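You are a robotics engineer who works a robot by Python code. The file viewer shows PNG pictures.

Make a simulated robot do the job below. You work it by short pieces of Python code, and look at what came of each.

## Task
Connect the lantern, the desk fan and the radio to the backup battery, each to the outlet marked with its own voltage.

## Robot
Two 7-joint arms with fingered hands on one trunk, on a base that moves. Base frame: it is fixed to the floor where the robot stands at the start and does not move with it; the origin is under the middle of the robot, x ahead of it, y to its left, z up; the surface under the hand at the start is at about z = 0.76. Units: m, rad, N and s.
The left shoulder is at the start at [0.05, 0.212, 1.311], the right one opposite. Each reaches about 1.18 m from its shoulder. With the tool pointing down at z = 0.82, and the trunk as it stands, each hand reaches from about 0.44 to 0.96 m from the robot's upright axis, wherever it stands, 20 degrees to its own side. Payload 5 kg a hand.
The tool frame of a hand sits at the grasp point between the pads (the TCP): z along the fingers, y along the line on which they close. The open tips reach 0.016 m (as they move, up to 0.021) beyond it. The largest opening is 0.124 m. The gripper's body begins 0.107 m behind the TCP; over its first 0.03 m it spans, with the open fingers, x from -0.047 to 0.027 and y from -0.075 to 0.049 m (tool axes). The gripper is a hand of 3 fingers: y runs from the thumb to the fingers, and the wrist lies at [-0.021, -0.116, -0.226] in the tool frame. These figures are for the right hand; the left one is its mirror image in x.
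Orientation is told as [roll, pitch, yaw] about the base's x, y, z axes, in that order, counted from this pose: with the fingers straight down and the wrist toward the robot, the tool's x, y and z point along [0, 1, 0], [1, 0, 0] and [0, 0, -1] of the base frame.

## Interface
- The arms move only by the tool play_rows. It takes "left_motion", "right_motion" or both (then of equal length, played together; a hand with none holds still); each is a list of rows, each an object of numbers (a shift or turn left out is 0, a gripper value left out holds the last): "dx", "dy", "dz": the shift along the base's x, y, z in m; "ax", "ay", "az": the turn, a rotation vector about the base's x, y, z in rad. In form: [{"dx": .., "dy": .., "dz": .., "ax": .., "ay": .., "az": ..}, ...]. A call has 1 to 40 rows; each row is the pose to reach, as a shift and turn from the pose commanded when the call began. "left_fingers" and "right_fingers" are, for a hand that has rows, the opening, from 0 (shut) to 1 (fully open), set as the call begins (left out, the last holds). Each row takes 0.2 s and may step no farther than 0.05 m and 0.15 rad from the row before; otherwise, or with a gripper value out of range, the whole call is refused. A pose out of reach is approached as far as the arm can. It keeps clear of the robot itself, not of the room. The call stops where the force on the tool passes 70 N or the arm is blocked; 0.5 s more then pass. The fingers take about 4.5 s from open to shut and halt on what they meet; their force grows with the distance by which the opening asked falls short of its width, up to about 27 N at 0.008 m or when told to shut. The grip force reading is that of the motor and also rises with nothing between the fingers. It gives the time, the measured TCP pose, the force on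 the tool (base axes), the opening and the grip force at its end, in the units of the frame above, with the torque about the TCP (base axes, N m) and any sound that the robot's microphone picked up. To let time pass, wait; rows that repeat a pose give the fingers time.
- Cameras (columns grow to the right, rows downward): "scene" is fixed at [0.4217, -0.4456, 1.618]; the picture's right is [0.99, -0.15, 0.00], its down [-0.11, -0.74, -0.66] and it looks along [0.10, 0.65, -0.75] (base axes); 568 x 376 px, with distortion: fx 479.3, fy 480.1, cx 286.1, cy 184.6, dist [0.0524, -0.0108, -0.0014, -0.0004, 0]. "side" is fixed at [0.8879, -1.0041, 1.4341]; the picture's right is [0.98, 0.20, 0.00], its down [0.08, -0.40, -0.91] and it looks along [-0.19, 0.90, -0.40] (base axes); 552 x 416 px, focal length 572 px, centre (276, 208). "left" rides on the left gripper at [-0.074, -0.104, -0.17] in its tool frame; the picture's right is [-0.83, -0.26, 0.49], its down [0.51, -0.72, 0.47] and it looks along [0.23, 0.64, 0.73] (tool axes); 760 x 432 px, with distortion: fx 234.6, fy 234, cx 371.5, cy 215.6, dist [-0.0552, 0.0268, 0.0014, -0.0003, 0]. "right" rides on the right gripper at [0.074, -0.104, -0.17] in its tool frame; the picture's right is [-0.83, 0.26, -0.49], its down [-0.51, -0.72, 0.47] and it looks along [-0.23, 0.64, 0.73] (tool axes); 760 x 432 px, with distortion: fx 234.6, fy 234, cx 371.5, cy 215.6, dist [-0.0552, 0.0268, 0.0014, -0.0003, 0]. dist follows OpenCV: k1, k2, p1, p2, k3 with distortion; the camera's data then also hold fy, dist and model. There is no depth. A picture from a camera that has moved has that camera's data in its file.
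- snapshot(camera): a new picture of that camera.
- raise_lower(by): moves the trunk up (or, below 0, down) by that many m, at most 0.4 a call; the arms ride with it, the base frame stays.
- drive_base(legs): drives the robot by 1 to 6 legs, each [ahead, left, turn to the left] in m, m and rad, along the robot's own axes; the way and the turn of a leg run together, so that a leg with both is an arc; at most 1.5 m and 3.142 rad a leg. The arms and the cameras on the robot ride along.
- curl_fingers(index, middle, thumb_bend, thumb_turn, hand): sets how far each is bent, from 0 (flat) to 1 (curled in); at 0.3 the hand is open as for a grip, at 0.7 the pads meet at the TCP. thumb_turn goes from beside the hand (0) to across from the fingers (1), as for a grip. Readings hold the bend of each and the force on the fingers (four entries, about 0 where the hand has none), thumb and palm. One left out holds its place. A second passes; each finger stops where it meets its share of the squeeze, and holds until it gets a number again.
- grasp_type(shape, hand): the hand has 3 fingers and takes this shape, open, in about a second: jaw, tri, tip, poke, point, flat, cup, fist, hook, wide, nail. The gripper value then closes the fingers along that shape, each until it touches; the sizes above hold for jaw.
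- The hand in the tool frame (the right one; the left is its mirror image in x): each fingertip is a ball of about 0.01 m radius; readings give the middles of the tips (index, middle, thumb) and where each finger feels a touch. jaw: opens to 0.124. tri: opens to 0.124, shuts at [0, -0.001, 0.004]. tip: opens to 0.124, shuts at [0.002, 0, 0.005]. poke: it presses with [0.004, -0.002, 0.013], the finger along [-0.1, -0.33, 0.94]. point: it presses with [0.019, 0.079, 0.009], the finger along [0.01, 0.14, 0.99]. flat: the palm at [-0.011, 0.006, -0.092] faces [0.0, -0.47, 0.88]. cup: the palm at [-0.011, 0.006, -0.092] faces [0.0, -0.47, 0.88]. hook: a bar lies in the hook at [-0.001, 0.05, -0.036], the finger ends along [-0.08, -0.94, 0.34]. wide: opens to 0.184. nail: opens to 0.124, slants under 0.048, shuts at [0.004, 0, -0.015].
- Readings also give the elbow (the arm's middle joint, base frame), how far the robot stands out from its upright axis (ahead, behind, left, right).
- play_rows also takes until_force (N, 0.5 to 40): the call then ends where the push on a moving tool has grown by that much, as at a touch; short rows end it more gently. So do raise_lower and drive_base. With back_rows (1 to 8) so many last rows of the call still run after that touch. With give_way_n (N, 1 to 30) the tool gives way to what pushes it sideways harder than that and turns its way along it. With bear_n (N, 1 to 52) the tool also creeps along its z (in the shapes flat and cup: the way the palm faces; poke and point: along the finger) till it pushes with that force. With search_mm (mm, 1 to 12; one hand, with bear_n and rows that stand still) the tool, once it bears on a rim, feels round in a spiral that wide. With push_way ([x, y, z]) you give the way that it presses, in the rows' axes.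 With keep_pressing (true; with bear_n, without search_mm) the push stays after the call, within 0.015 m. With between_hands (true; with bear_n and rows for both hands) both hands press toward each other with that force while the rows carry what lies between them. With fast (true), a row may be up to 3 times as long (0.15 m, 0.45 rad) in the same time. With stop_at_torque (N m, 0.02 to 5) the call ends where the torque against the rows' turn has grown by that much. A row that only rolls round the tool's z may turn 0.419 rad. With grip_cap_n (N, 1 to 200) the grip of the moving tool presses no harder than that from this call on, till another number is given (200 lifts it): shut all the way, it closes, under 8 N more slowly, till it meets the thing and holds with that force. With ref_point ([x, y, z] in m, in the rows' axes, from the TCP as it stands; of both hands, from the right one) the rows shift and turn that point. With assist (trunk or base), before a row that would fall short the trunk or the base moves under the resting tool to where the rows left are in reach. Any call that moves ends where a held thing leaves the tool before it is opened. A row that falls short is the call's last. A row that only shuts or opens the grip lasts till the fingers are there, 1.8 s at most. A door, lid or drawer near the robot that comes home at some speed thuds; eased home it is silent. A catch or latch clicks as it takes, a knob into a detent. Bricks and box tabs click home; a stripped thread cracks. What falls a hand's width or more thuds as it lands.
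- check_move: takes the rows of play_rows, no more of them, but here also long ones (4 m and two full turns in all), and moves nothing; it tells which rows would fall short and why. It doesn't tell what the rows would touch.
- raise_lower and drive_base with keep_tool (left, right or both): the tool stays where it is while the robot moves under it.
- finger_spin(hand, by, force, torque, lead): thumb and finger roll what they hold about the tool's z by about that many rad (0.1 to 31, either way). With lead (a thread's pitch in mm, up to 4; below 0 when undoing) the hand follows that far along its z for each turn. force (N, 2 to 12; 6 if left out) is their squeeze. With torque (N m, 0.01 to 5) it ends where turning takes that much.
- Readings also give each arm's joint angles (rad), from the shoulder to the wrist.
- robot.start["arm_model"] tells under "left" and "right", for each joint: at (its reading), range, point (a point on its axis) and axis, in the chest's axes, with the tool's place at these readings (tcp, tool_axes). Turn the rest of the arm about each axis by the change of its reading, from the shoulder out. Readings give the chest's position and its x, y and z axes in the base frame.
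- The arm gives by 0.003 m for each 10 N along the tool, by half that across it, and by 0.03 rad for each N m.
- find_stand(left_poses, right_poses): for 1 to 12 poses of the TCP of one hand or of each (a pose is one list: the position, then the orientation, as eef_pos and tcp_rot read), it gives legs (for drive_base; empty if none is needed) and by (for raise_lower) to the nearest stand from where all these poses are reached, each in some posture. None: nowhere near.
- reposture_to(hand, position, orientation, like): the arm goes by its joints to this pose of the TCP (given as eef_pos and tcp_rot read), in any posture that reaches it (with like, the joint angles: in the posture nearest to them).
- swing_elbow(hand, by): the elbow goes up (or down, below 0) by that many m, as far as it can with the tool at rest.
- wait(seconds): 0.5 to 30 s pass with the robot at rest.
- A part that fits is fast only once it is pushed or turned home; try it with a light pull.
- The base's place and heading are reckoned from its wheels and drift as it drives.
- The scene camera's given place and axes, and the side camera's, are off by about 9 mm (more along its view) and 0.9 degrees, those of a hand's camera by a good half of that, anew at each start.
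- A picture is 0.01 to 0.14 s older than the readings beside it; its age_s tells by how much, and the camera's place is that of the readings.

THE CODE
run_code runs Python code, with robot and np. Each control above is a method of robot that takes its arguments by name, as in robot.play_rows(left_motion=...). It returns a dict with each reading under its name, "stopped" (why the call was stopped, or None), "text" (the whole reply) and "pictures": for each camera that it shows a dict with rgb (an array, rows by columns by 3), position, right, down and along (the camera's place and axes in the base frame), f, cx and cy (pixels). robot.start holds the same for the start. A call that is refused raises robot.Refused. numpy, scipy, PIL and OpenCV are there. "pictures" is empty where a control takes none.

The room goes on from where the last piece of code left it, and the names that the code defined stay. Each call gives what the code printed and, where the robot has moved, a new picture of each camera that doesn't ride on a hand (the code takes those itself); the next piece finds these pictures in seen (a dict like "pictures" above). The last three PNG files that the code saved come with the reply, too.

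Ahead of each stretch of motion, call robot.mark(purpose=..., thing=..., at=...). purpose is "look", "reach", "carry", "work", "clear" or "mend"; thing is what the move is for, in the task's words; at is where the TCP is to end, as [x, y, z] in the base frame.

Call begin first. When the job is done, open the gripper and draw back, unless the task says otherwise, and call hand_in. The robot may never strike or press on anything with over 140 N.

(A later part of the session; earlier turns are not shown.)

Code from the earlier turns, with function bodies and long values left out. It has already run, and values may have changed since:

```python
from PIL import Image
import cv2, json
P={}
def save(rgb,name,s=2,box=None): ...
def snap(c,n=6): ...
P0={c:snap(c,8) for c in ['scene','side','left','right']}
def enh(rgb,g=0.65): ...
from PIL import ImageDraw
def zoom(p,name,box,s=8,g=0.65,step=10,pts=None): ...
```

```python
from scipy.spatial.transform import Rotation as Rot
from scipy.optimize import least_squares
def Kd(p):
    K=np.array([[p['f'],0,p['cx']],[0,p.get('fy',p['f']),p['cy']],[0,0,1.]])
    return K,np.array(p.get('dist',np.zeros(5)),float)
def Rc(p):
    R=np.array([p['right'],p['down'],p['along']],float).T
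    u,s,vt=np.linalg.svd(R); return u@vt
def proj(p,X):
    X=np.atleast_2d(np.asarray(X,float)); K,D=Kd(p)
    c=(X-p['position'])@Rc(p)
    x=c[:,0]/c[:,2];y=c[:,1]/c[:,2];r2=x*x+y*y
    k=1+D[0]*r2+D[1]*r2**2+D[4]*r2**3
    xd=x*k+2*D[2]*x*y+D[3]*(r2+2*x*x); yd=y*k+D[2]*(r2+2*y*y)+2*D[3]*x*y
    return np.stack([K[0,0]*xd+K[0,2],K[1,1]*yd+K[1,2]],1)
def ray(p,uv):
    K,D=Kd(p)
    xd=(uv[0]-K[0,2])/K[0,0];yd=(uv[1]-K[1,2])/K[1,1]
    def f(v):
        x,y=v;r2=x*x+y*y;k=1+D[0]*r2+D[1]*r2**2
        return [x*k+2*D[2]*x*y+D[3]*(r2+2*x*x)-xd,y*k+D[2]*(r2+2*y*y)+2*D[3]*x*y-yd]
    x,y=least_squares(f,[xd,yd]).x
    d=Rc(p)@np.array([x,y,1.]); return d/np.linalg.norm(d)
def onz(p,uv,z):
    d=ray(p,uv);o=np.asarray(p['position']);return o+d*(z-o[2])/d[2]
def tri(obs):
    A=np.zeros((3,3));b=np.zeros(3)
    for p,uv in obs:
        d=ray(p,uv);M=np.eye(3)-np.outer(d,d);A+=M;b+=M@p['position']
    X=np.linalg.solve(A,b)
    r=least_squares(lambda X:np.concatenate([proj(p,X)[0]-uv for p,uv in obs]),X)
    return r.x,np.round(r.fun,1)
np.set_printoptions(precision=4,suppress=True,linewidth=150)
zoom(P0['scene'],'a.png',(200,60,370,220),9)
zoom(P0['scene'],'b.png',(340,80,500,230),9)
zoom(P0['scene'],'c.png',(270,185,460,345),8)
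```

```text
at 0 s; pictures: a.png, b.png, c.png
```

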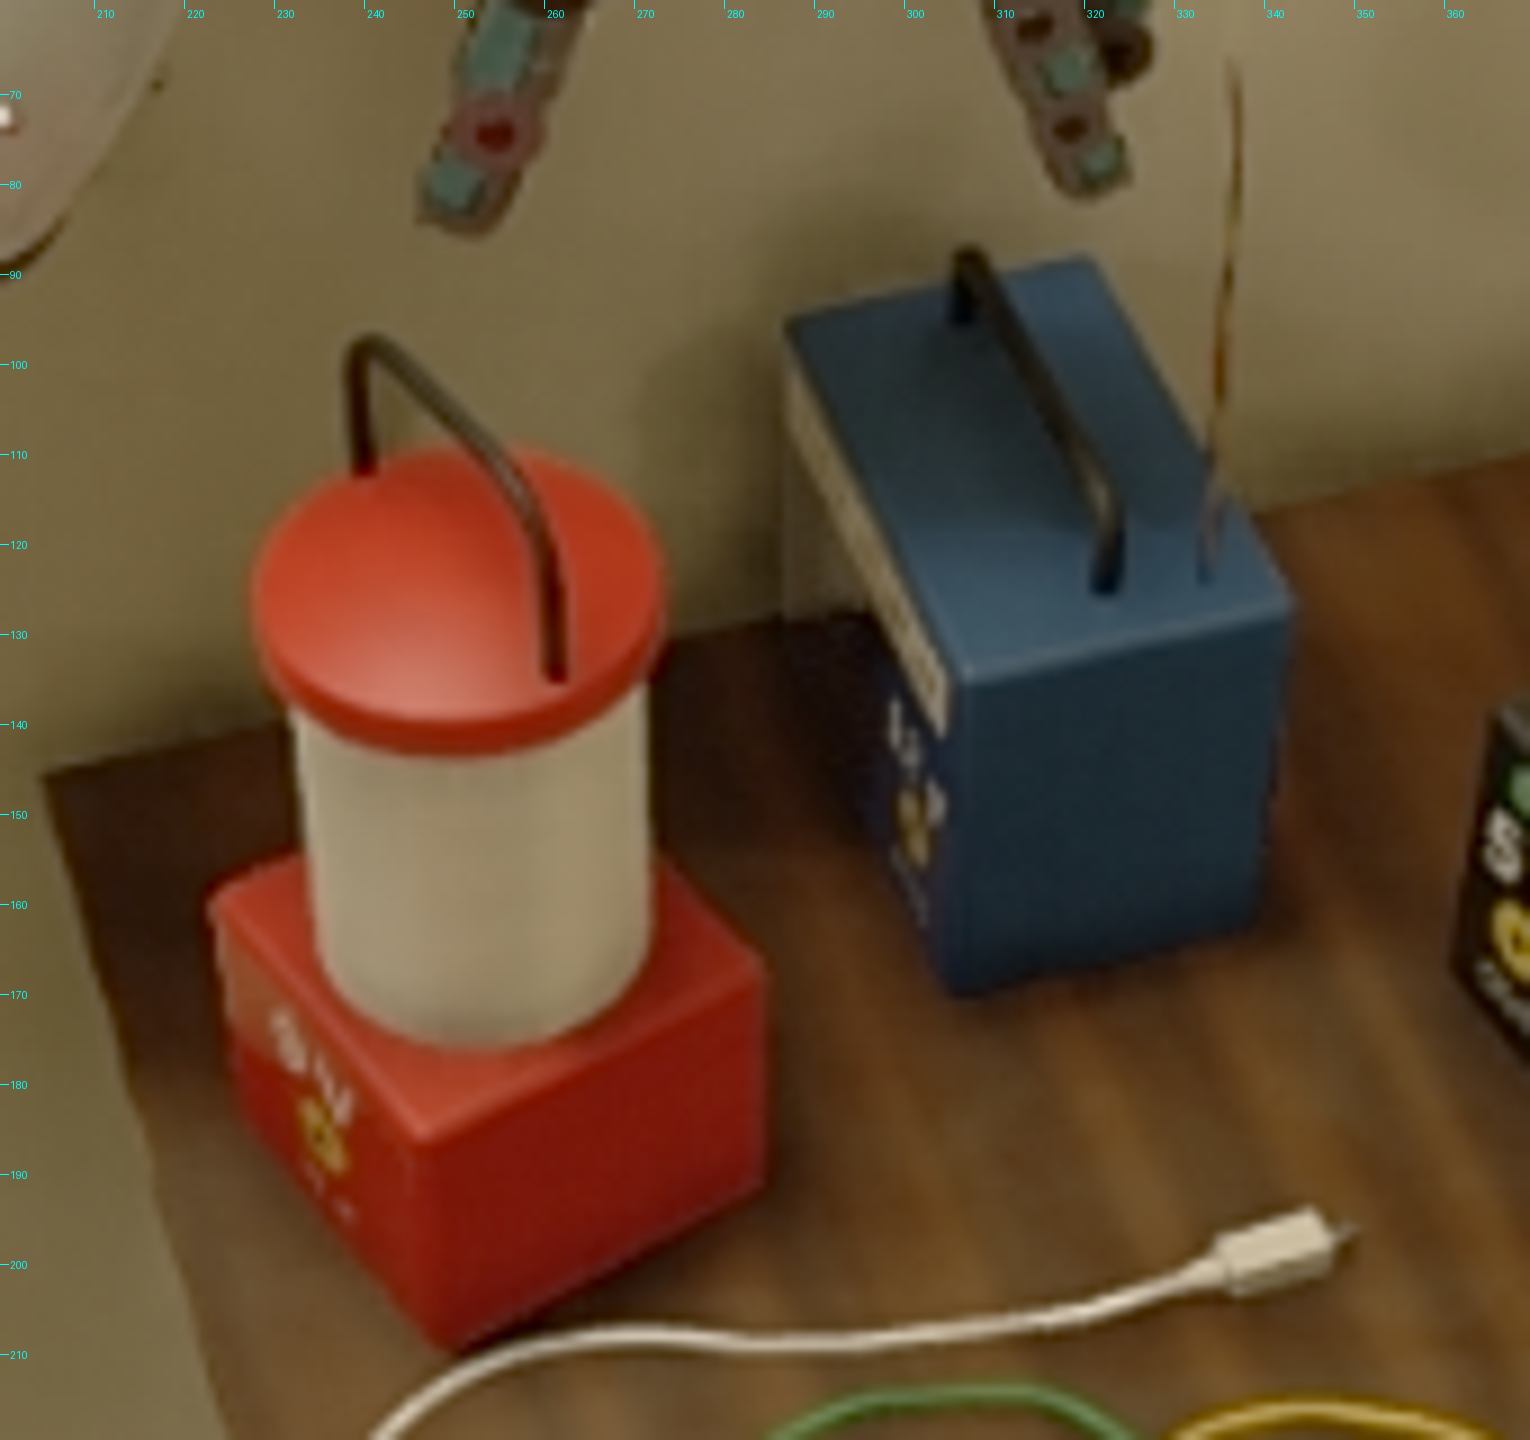

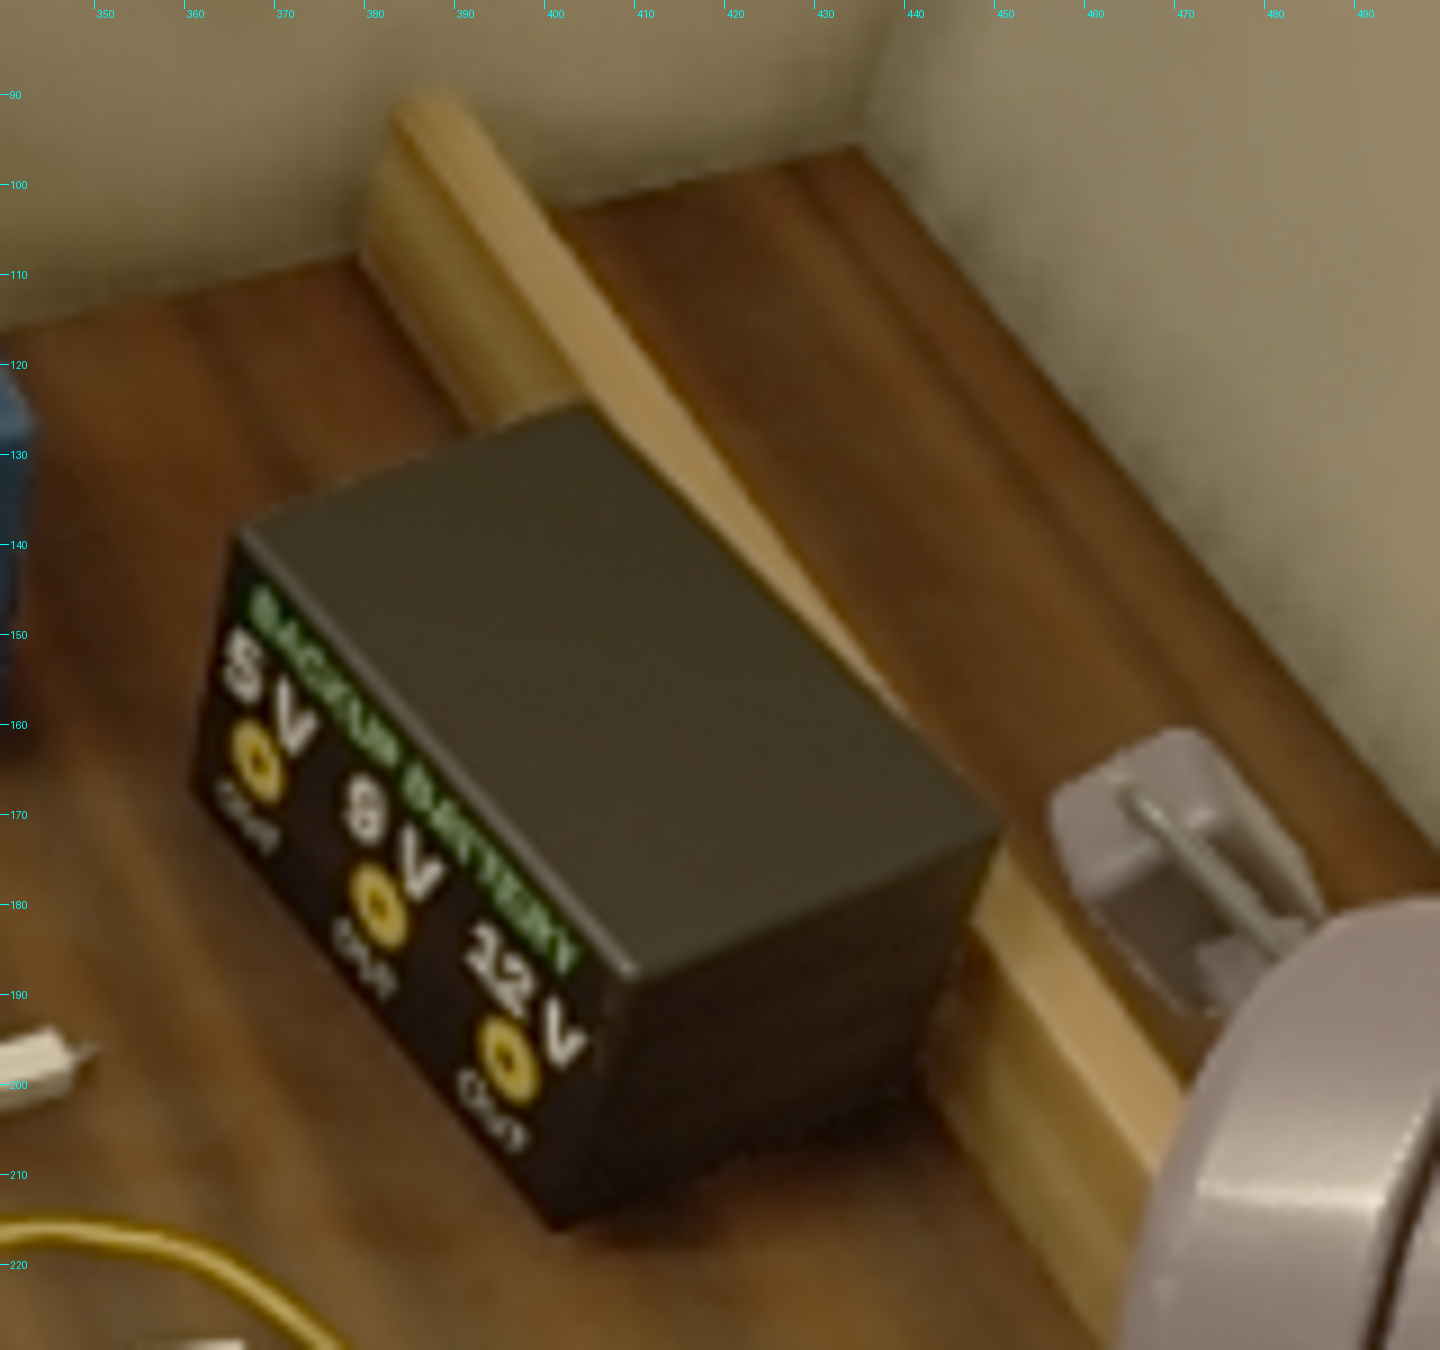

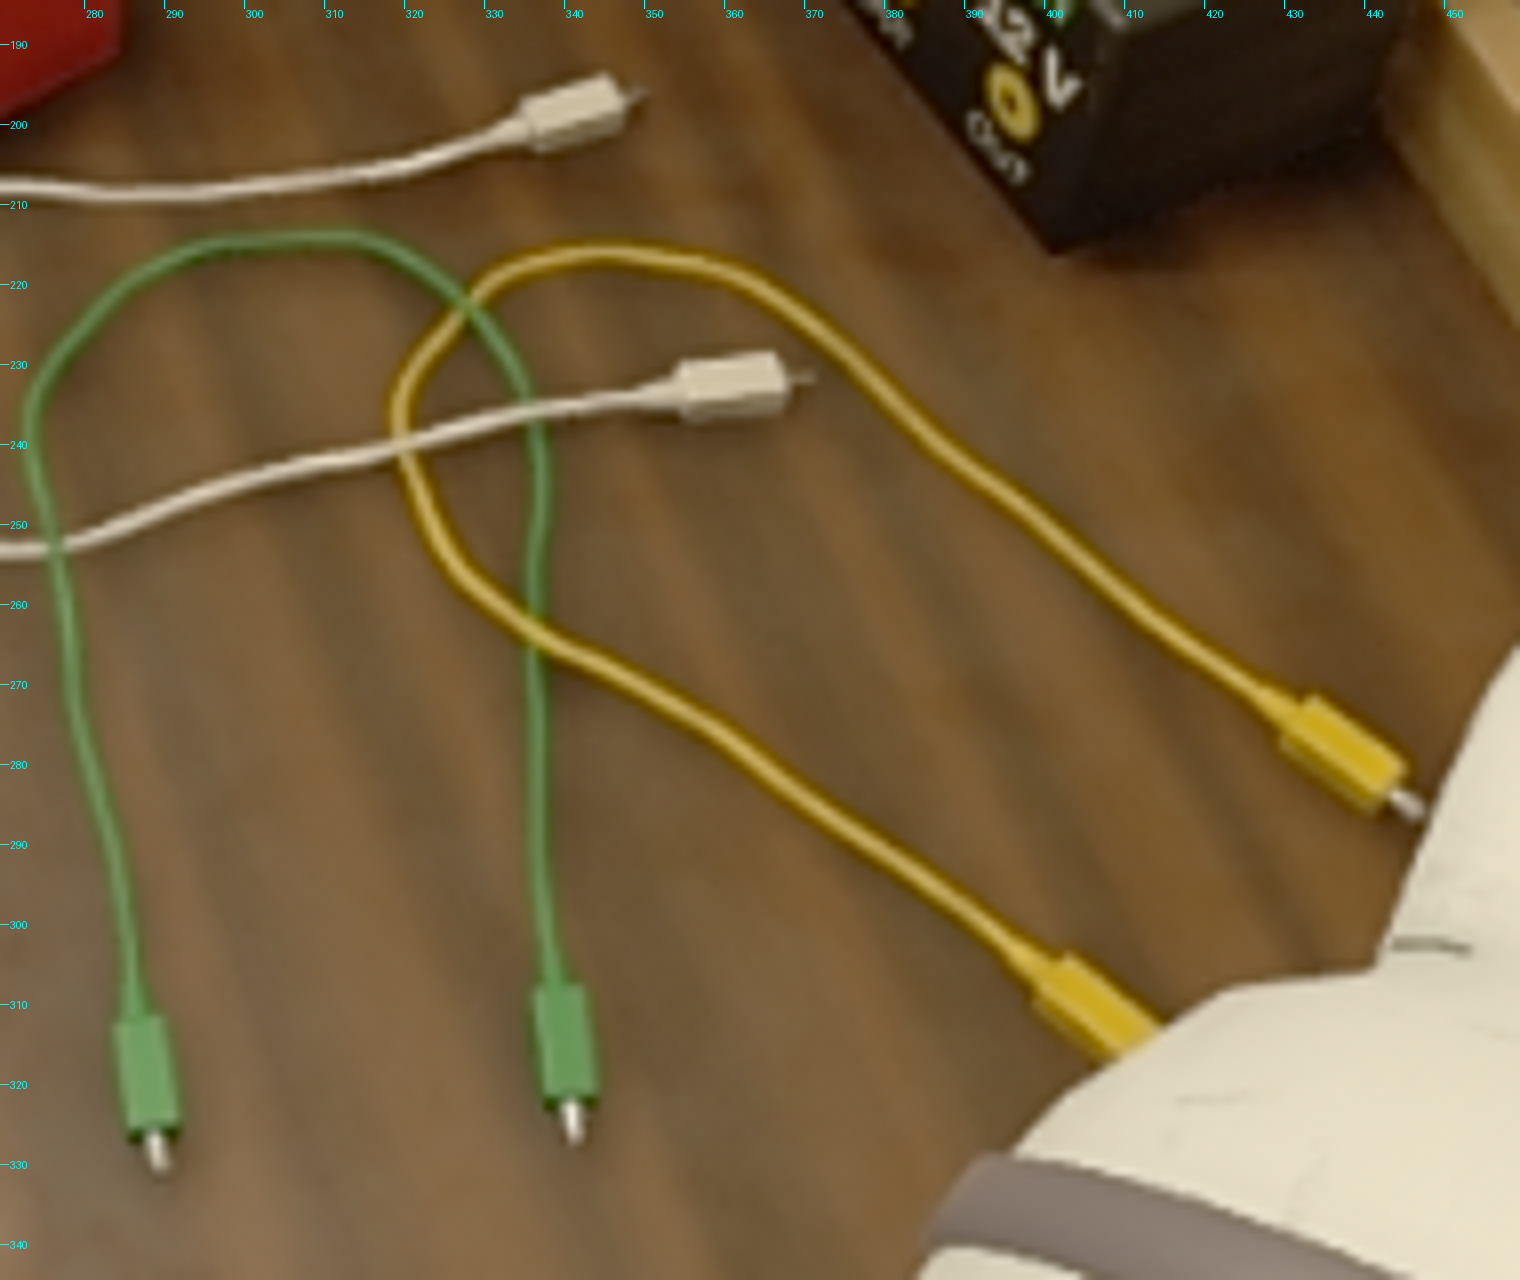

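```python
def cv(box,s,d): return {k:np.array([box[0]+v[0]/s-0.5,box[1]+v[1]/s-0.5]) for k,v in d.items()}
O={}
O['scene']={**cv((200,60),9,dict(tabFL=(42,775),rTff=(785,320),rTbf=(1090,257),rTbn=(1293,600),rTfn=(960,682),rBfn=(952,997),rBbn=(1258,925),rJ=(914,828),lTff=(208,903),lTfn=(422,1143),lTbn=(766,968),lBfn=(447,1355),lBbn=(765,1185),lJ=(322,1135))),
 **cv((340,80),9,dict(bTff=(238,530),bTbf=(583,398),bTbn=(1005,823),bTfn=(632,978),bBfn=(555,1234),bBff=(188,790),J5=(258,762),J9=(379,906),J12=(507,1059),railTff=(390,103),railTbf=(455,90),tabBL=(858,143))),
 **cv((270,185),8,dict(wA=(648,92),wB=(815,377),yA=(1422,815),gA=(162,1170),gB=(575,1142)))}
O['side']=cv((150,130),4.5,dict(rTfn=(494,274),rTbn=(644,276),rTbf=(648,186),rBfn=(495,455),rBbn=(643,457),lTfn=(190,378),lTbn=(370,362),lTff=(173,312),lBfn=(202,505),lBbn=(374,488),bTfn=(773,459),bTbn=(978,450),bTff=(718,332),bBfn=(768,625),bBbn=(972,620),wA=(610,539),wB=(613,635),yA=(793,819),yB=(593,873),gA=(93,796),gB=(290,829),fTff=(1096,568),fTfn=(1136,703),fTbn=(1390,705),fBfn=(1122,858),fBbn=(1367,864),railTfn=(1056,828),railTbn=(1098,828),railTff=(932,276),railTbf=(962,276)))
O['left']=cv((360,0),4.5,dict(bTff=(248,838),bTbf=(108,735),bTbn=(368,487),bTfn=(546,542),bBfn=(577,705),bBff=(320,955),J5=(344,872),J9=(435,783),J12=(526,694),rTbn=(225,927),rTfn=(362,1100),rBfn=(442,1220),rJ=(360,1237),wA=(547,929),wB=(755,765),fTff=(476,348),fTbf=(353,303),fTfn=(678,186),railTfn=(857,168),railBfn=(855,285)))
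O['right']={**cv((0,40),4.5,dict(bTfn=(108,574),bTbn=(402,347),bBfn=(305,752),J12=(65,668),fTff=(838,447),fTfn=(1130,576),fTbn=(1229,436),railTbn=(1236,704),railBfn=(1195,797),yA=(913,916),yB=(907,1168),wB=(103,985))),**cv((0,0),2,dict(gB=(214,818)))}
def corr(p,d):
    q=dict(p);R=Rc(p);R2=R@Rot.from_rotvec(d[3:]).as_matrix()
    q['position']=np.asarray(p['position'])+R@d[:3];q['right'],q['down'],q['along']=R2.T
    return q
cams=list(O)
names=sorted({k for c in O for k in O[c]})
onT=lambda k:('B' in k[1:5] and len(k)>2) or k.startswith('tab')
names=[k for k in names if sum(k in O[c] for c in O)>1 or onT(k)]
X0=[]
for k in names:
    ob=[(P0[c],O[c][k]) for c in O if k in O[c]]
    X0.append(tri(ob)[0] if len(ob)>1 else onz(*ob[0],0.76))
X0=np.array(X0)
def res(v):
    D=v[:24].reshape(4,6);zt=v[24];X=dict(zip(names,v[25:].reshape(-1,3)));r=[]
    for c,d in zip(cams,D):
        q=corr(P0[c],d);ks=[k for k in O[c] if k in X]
        r+=list(((proj(q,[X[k] for k in ks])-np.array([O[c][k] for k in ks]))/0.5).ravel())
        s=1 if c in('scene','side') else .55
        r+=list(d[:3]/(0.006*s))+list(d[3:]/(0.009*s))
    for k in X:
        if onT(k): r.append((X[k][2]-zt)/0.001)
        if k in('wA','wB','yA','yB','gA','gB'): r.append((X[k][2]-zt-0.006)/0.001)
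    for o in ['rT','lT','bT','fT','railT']:
        zs=np.array([X[k][2] for k in X if k.startswith(o)]); r+=list((zs-zs.mean())/0.001)
    r.append((zt-0.76)/0.004)
    return np.array(r)
s=least_squares(res,np.r_[np.zeros(24),0.76,X0.ravel()],loss='soft_l1')
DC=dict(zip(cams,s.x[:24].reshape(4,6)));print(DC,s.x[24],np.sqrt(np.mean(s.fun**2)))
X=dict(zip(names,s.x[25:].reshape(-1,3)))
for k in X: print(k,X[k])
C0={c:corr(P0[c],DC[c]) for c in cams}
```

```text
{'scene': array([ 0.0004,  0.0026,  0.0133, -0.0066, -0.0005,  0.0066]), 'side': array([ 0.0021,  0.0049,  0.0006, -0.0023,  0.0079,  0.0034]), 'left': array([-0.0009,  0.0006, -0.002 , -0.0022, -0.0012, -0.0028]), 'right': array([ 0.0025, -0.0008, -0.001 , -0.0002,  0.0017,  0.002 ])} 0.7590673434683398 0.4955628965534134
J12 [0.755  0.1775 0.7989]
J5 [0.7224 0.2827 0.7978]
J9 [0.739  0.2302 0.798 ]
bBbn [0.8692 0.1803 0.7591]
bBff [0.7166 0.3102 0.7593]
bBfn [0.7661 0.1524 0.76  ]
bTbf [0.8154 0.3402 0.8565]
bTbn [0.8661 0.1828 0.8564]
bTff [0.7161 0.3089 0.8559]
bTfn [0.7661 0.1512 0.8569]
fBbn [ 1.0528 -0.0036  0.7591]
fBfn [ 0.9461 -0.0201  0.7591]
fTbn [ 1.0514 -0.0073  0.8425]
fTff [0.927  0.0929 0.8426]
fTfn [ 0.9449 -0.0228  0.8422]
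gA [ 0.4827 -0.0709  0.765 ]
gB [ 0.5782 -0.0779  0.7646]
lBbn [0.5242 0.2651 0.7592]
lBfn [0.4369 0.2226 0.7597]
lTbn [0.5249 0.2648 0.8401]
lTff [0.3933 0.3082 0.8403]
lTfn [0.4362 0.2219 0.8405]
rBbn [0.6692 0.3345 0.7592]
rBfn [0.5827 0.3208 0.7592]
rJ [0.5762 0.3471 0.798 ]
rTbf [0.6461 0.4767 0.8758]
rTbn [0.6681 0.3319 0.8759]
rTfn [0.5834 0.319  0.8757]
railBfn [ 0.9108 -0.0875  0.7592]
railTbf [0.8414 0.5163 0.8156]
railTbn [ 0.9317 -0.0853  0.8162]
railTff [0.822  0.514  0.8153]
railTfn [ 0.9144 -0.0865  0.8154]
tabBL [0.9843 0.5393 0.7591]
tabFL [0.3476 0.4435 0.7591]
wA [0.6696 0.2245 0.7637]
wB [0.6898 0.1204 0.7637]
yA [ 0.7999 -0.0282  0.7653]
yB [ 0.7186 -0.0851  0.765 ]
at 0 s; pictures: none, as the robot has not moved
```

```python
ZT=0.759
def topdown(p,name,z,x0,x1,y0,y1,ppm=2000,grid=0.05,g=0.65):
    # picture: up = +x, left = +y
    H=int((x1-x0)*ppm);W=int((y1-y0)*ppm)
    xs=x1-(np.arange(H)+.5)/ppm;ys=y1-(np.arange(W)+.5)/ppm
    G=np.stack(np.broadcast_arrays(xs[:,None],ys[None,:],z),-1).reshape(-1,3)
    uv=proj(p,G).reshape(H,W,2).astype(np.float32)
    im=cv2.remap(enh(p['rgb'],g).astype(np.float32),uv[...,0],uv[...,1],cv2.INTER_CUBIC)
    im=Image.fromarray(np.clip(im,0,255).astype(np.uint8));d=ImageDraw.Draw(im)
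    for x in np.arange(np.ceil(x0/grid)*grid,x1,grid):
        d.text((2,(x1-x)*ppm-5),'%.3f'%x,fill=(0,255,255))
        for y in np.arange(np.ceil(y0/grid)*grid,y1,grid):
            X_=(y1-y)*ppm;Y_=(x1-x)*ppm
            d.line([(X_-3,Y_),(X_+3,Y_)],fill=(0,255,255));d.line([(X_,Y_-3),(X_,Y_+3)],fill=(0,255,255))
    for y in np.arange(np.ceil(y0/grid)*grid,y1,grid): d.text(((y1-y)*ppm-12,2),'%.3f'%y,fill=(0,255,255))
    if name: im.save(name)
    return im
topdown(C0['scene'],'a.png',ZT+0.005,0.33,1.1,-0.2,0.56,1900)
zoom(P0['right'],'b.png',(150,225,220,325),14)
zoom(P0['left'],'c.png',(600,80,760,180),9)
print(tri([(C0['right'],cv((0,40),4.5,dict(a=(1028,298)))['a']),(C0['left'],cv((360,0),4.5,dict(a=(512,55)))['a'])]))
```

```text
(array([0.9592, 0.0393, 0.9368]), array([-0.2,  0.9, -0.9, -0.6]))
at 0 s; pictures: a.png, b.png, c.png
```

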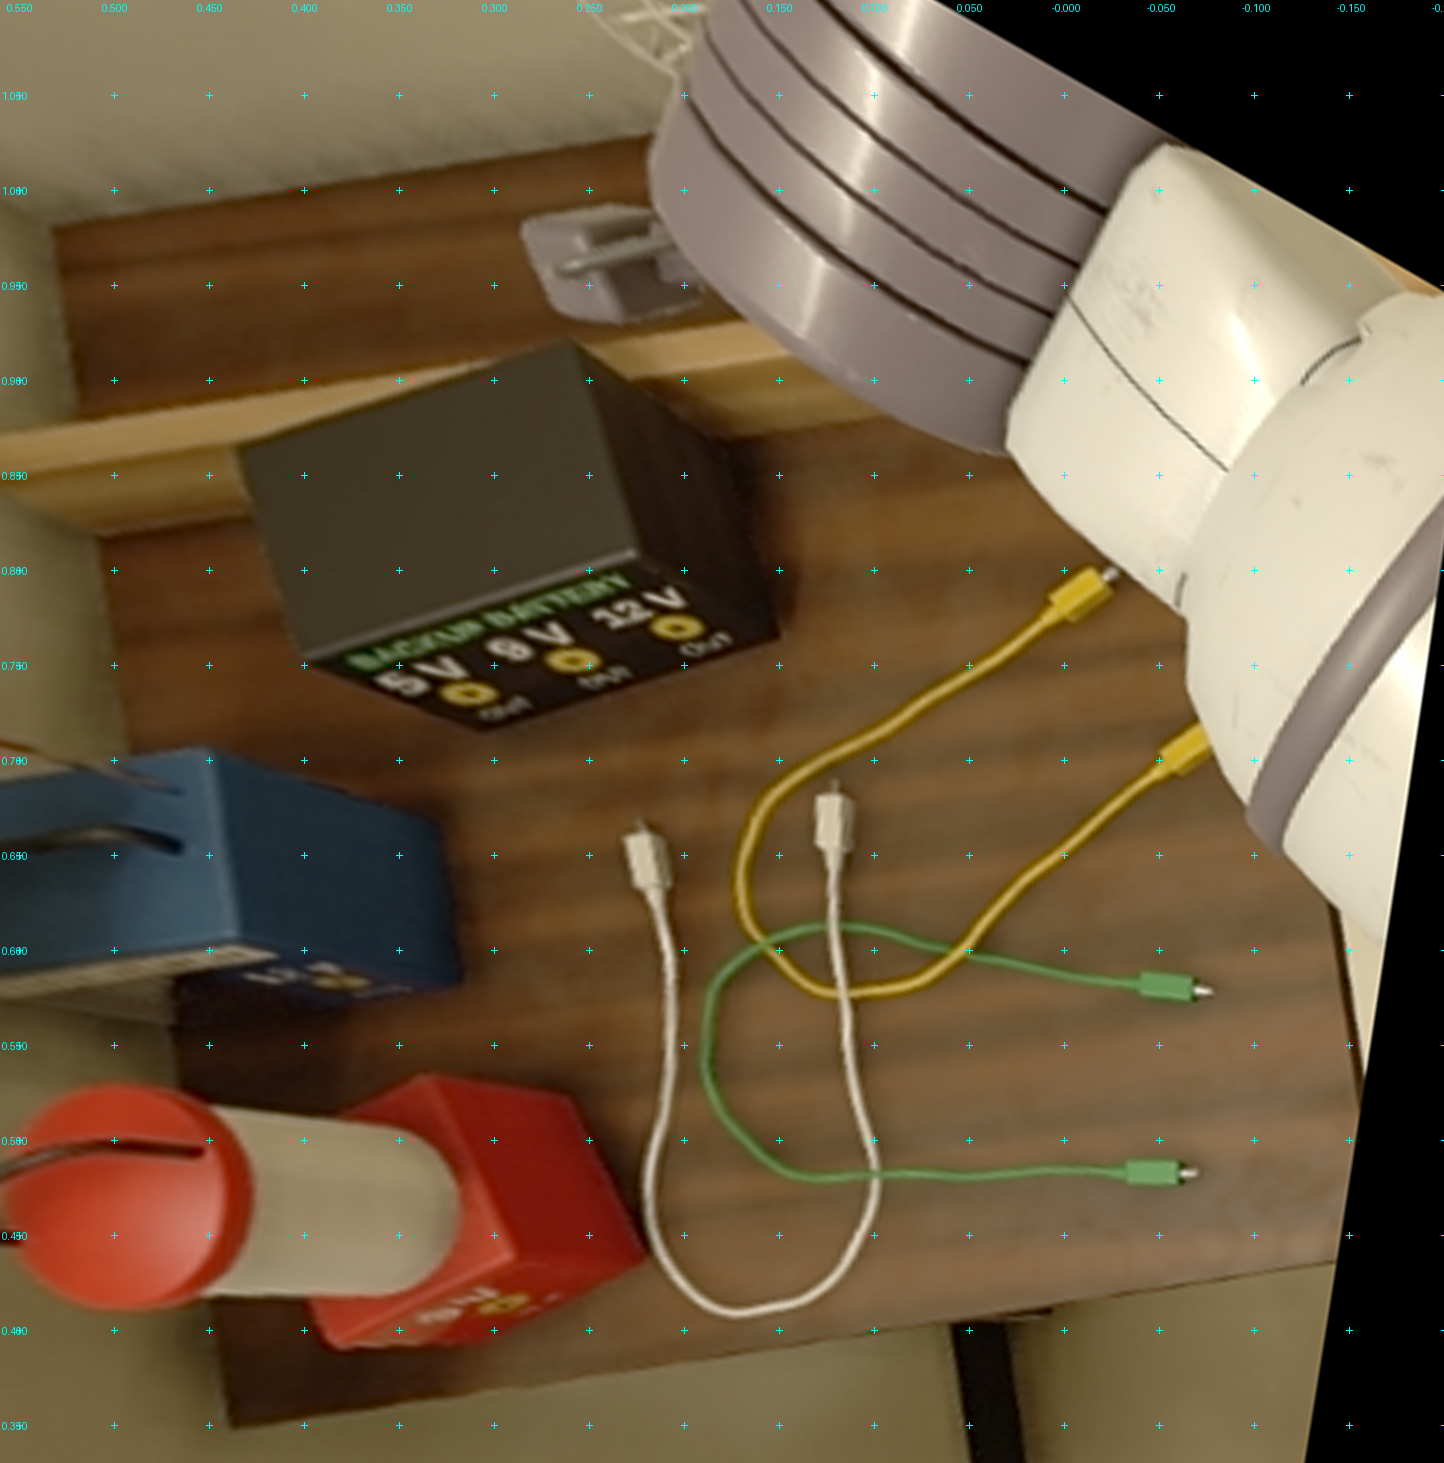

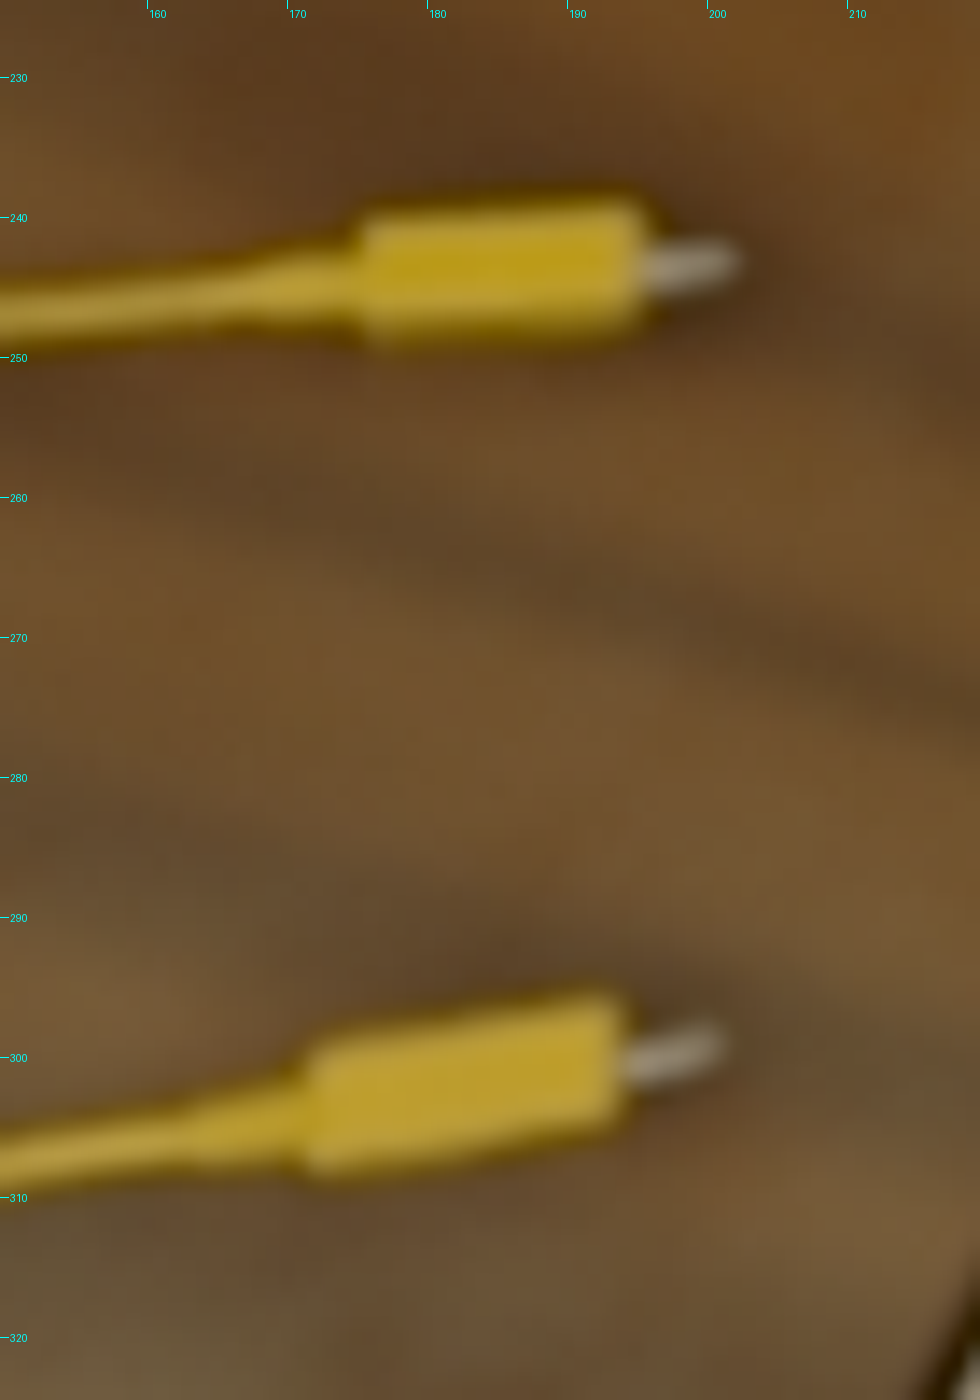

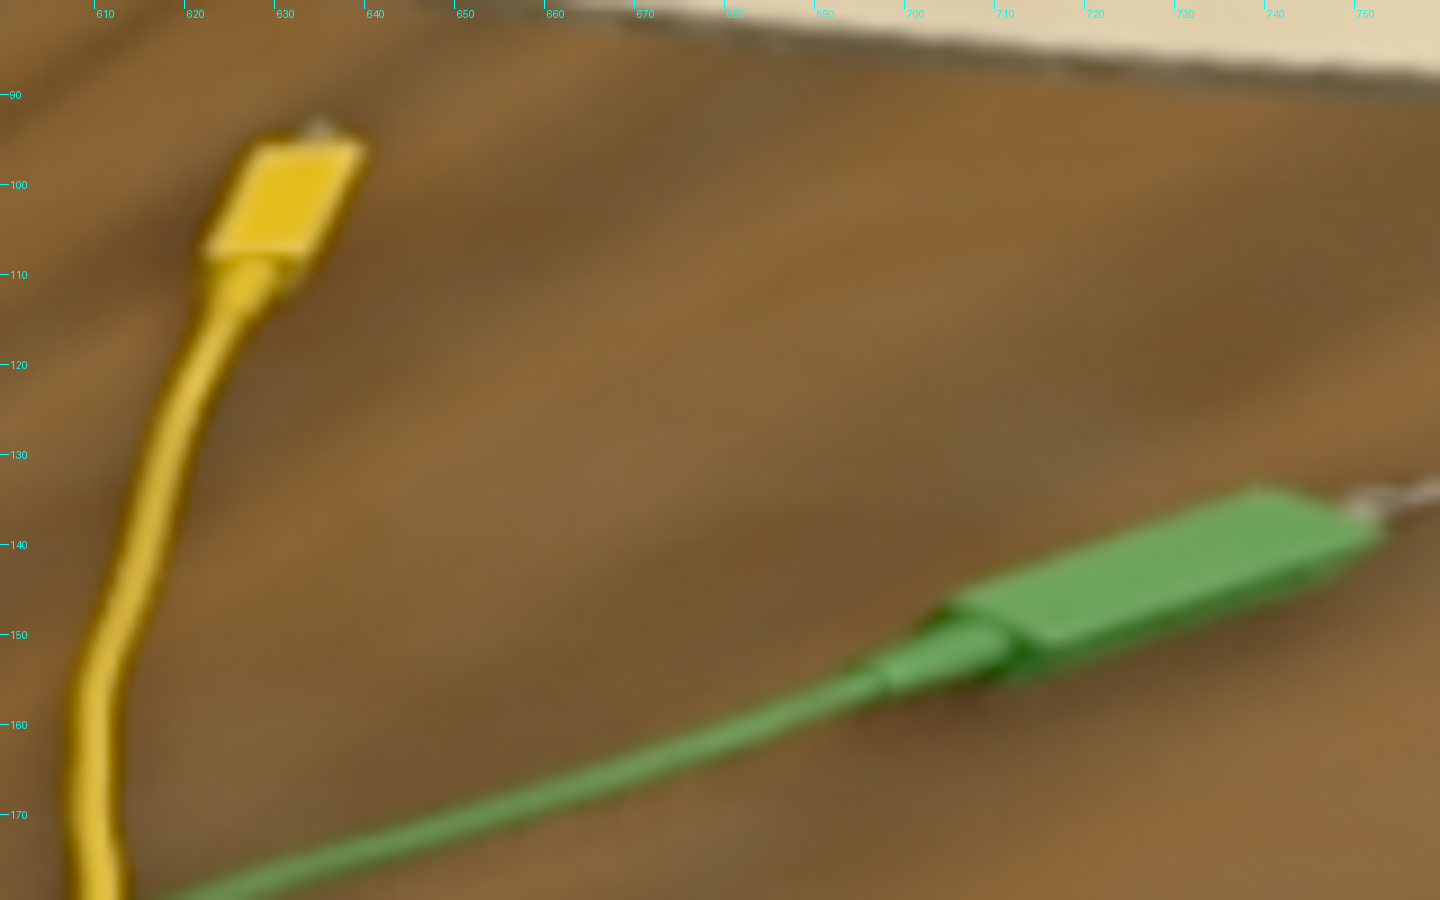

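```python
R0=np.array([[0,1,0],[1,0,0],[0,0,-1.]]).T
def rot2R(rpy): return Rot.from_euler('xyz',rpy).as_matrix()@R0
def R2rot(R): return Rot.from_matrix(R@R0.T).as_euler('xyz')
def Rz(a): return Rot.from_euler('z',a,degrees=True).as_matrix()
def Ry(a): return Rot.from_euler('y',a,degrees=True).as_matrix()
def Rx(a): return Rot.from_euler('x',a,degrees=True).as_matrix()
def Rplug(h,tilt,roll=0): return Rz(h)@Rx(roll)@Ry(-tilt)@Rz(90)@R0
S=robot.snapshot(camera='right')
print(S.keys())
def pose(h,S_=None):
    S_=S_ or S
    return np.array(S_[h+'_eef_pos']),rot2R(S_[h+'_tcp_rot'])
def row(p0,R0_,p,R):
    d=p-p0;a=Rot.from_matrix(R@R0_.T).as_rotvec()
    return dict(dx=float(d[0]),dy=float(d[1]),dz=float(d[2]),ax=float(a[0]),ay=float(a[1]),az=float(a[2]))
p0,Rr=pose('right',robot.start)
T=[((0.667,0.121,0.85),Rplug(0,20)),((0.667,0.121,0.765),Rplug(0,20)),((0.72,0.225,0.80),Rplug(17,20)),((0.56,0.345,0.80),Rplug(9,20)),((0.40,0.257,0.80),Rplug(26,20)),((0.483,-0.045,0.765),Rplug(-90,20)),((0.785,-0.01,0.765),Rplug(-52,20))]
r=robot.check_move(right_motion=[row(p0,Rr,np.array(p),R) for p,R in T]);print(r['text'])
tips=np.array(robot.start['right_fingertips'])
W=np.array([p0+Rr@t for t in list(tips)+[[0,0,0],[-0.021,-0.116,-0.226],[0.074,-0.104,-0.17]]])
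zoom(P0['side'],'a.png',(170,20,370,250),6.5,pts=proj(C0['side'],W))
zoom(P0['right'],'b.png',(310,130,520,390),5.5,pts=proj(C0['right'],W[:4]))
pl,Rl=pose('left',robot.start)
W=np.array([pl+Rl@t for t in list(np.array(robot.start['left_fingertips']))+[[0,0,0],[0.021,-0.116,-0.226],[-0.074,-0.104,-0.17]]])
zoom(P0['scene'],'c.png',(180,0,350,110),9,pts=proj(C0['scene'],W))
```

```text
dict_keys(['stopped', 'text', 'taken', 'pictures'])
right hand would fall short: row 6, 7 (row 6: joint 5, 7 at its end (1 is at the shoulder); short by 0.2 m and 1.326 rad; another posture of the arm reaches the last pose; with assist the robot looks for a place from which the rows are in reach)
right fingertips at the last pose, as now bent (base frame): [[0.836, 0.039, 0.757], [0.852, 0.021, 0.765], [0.728, -0.055, 0.762]]
at 0 s; pictures: scene, side, a.png, b.png, c.png
```

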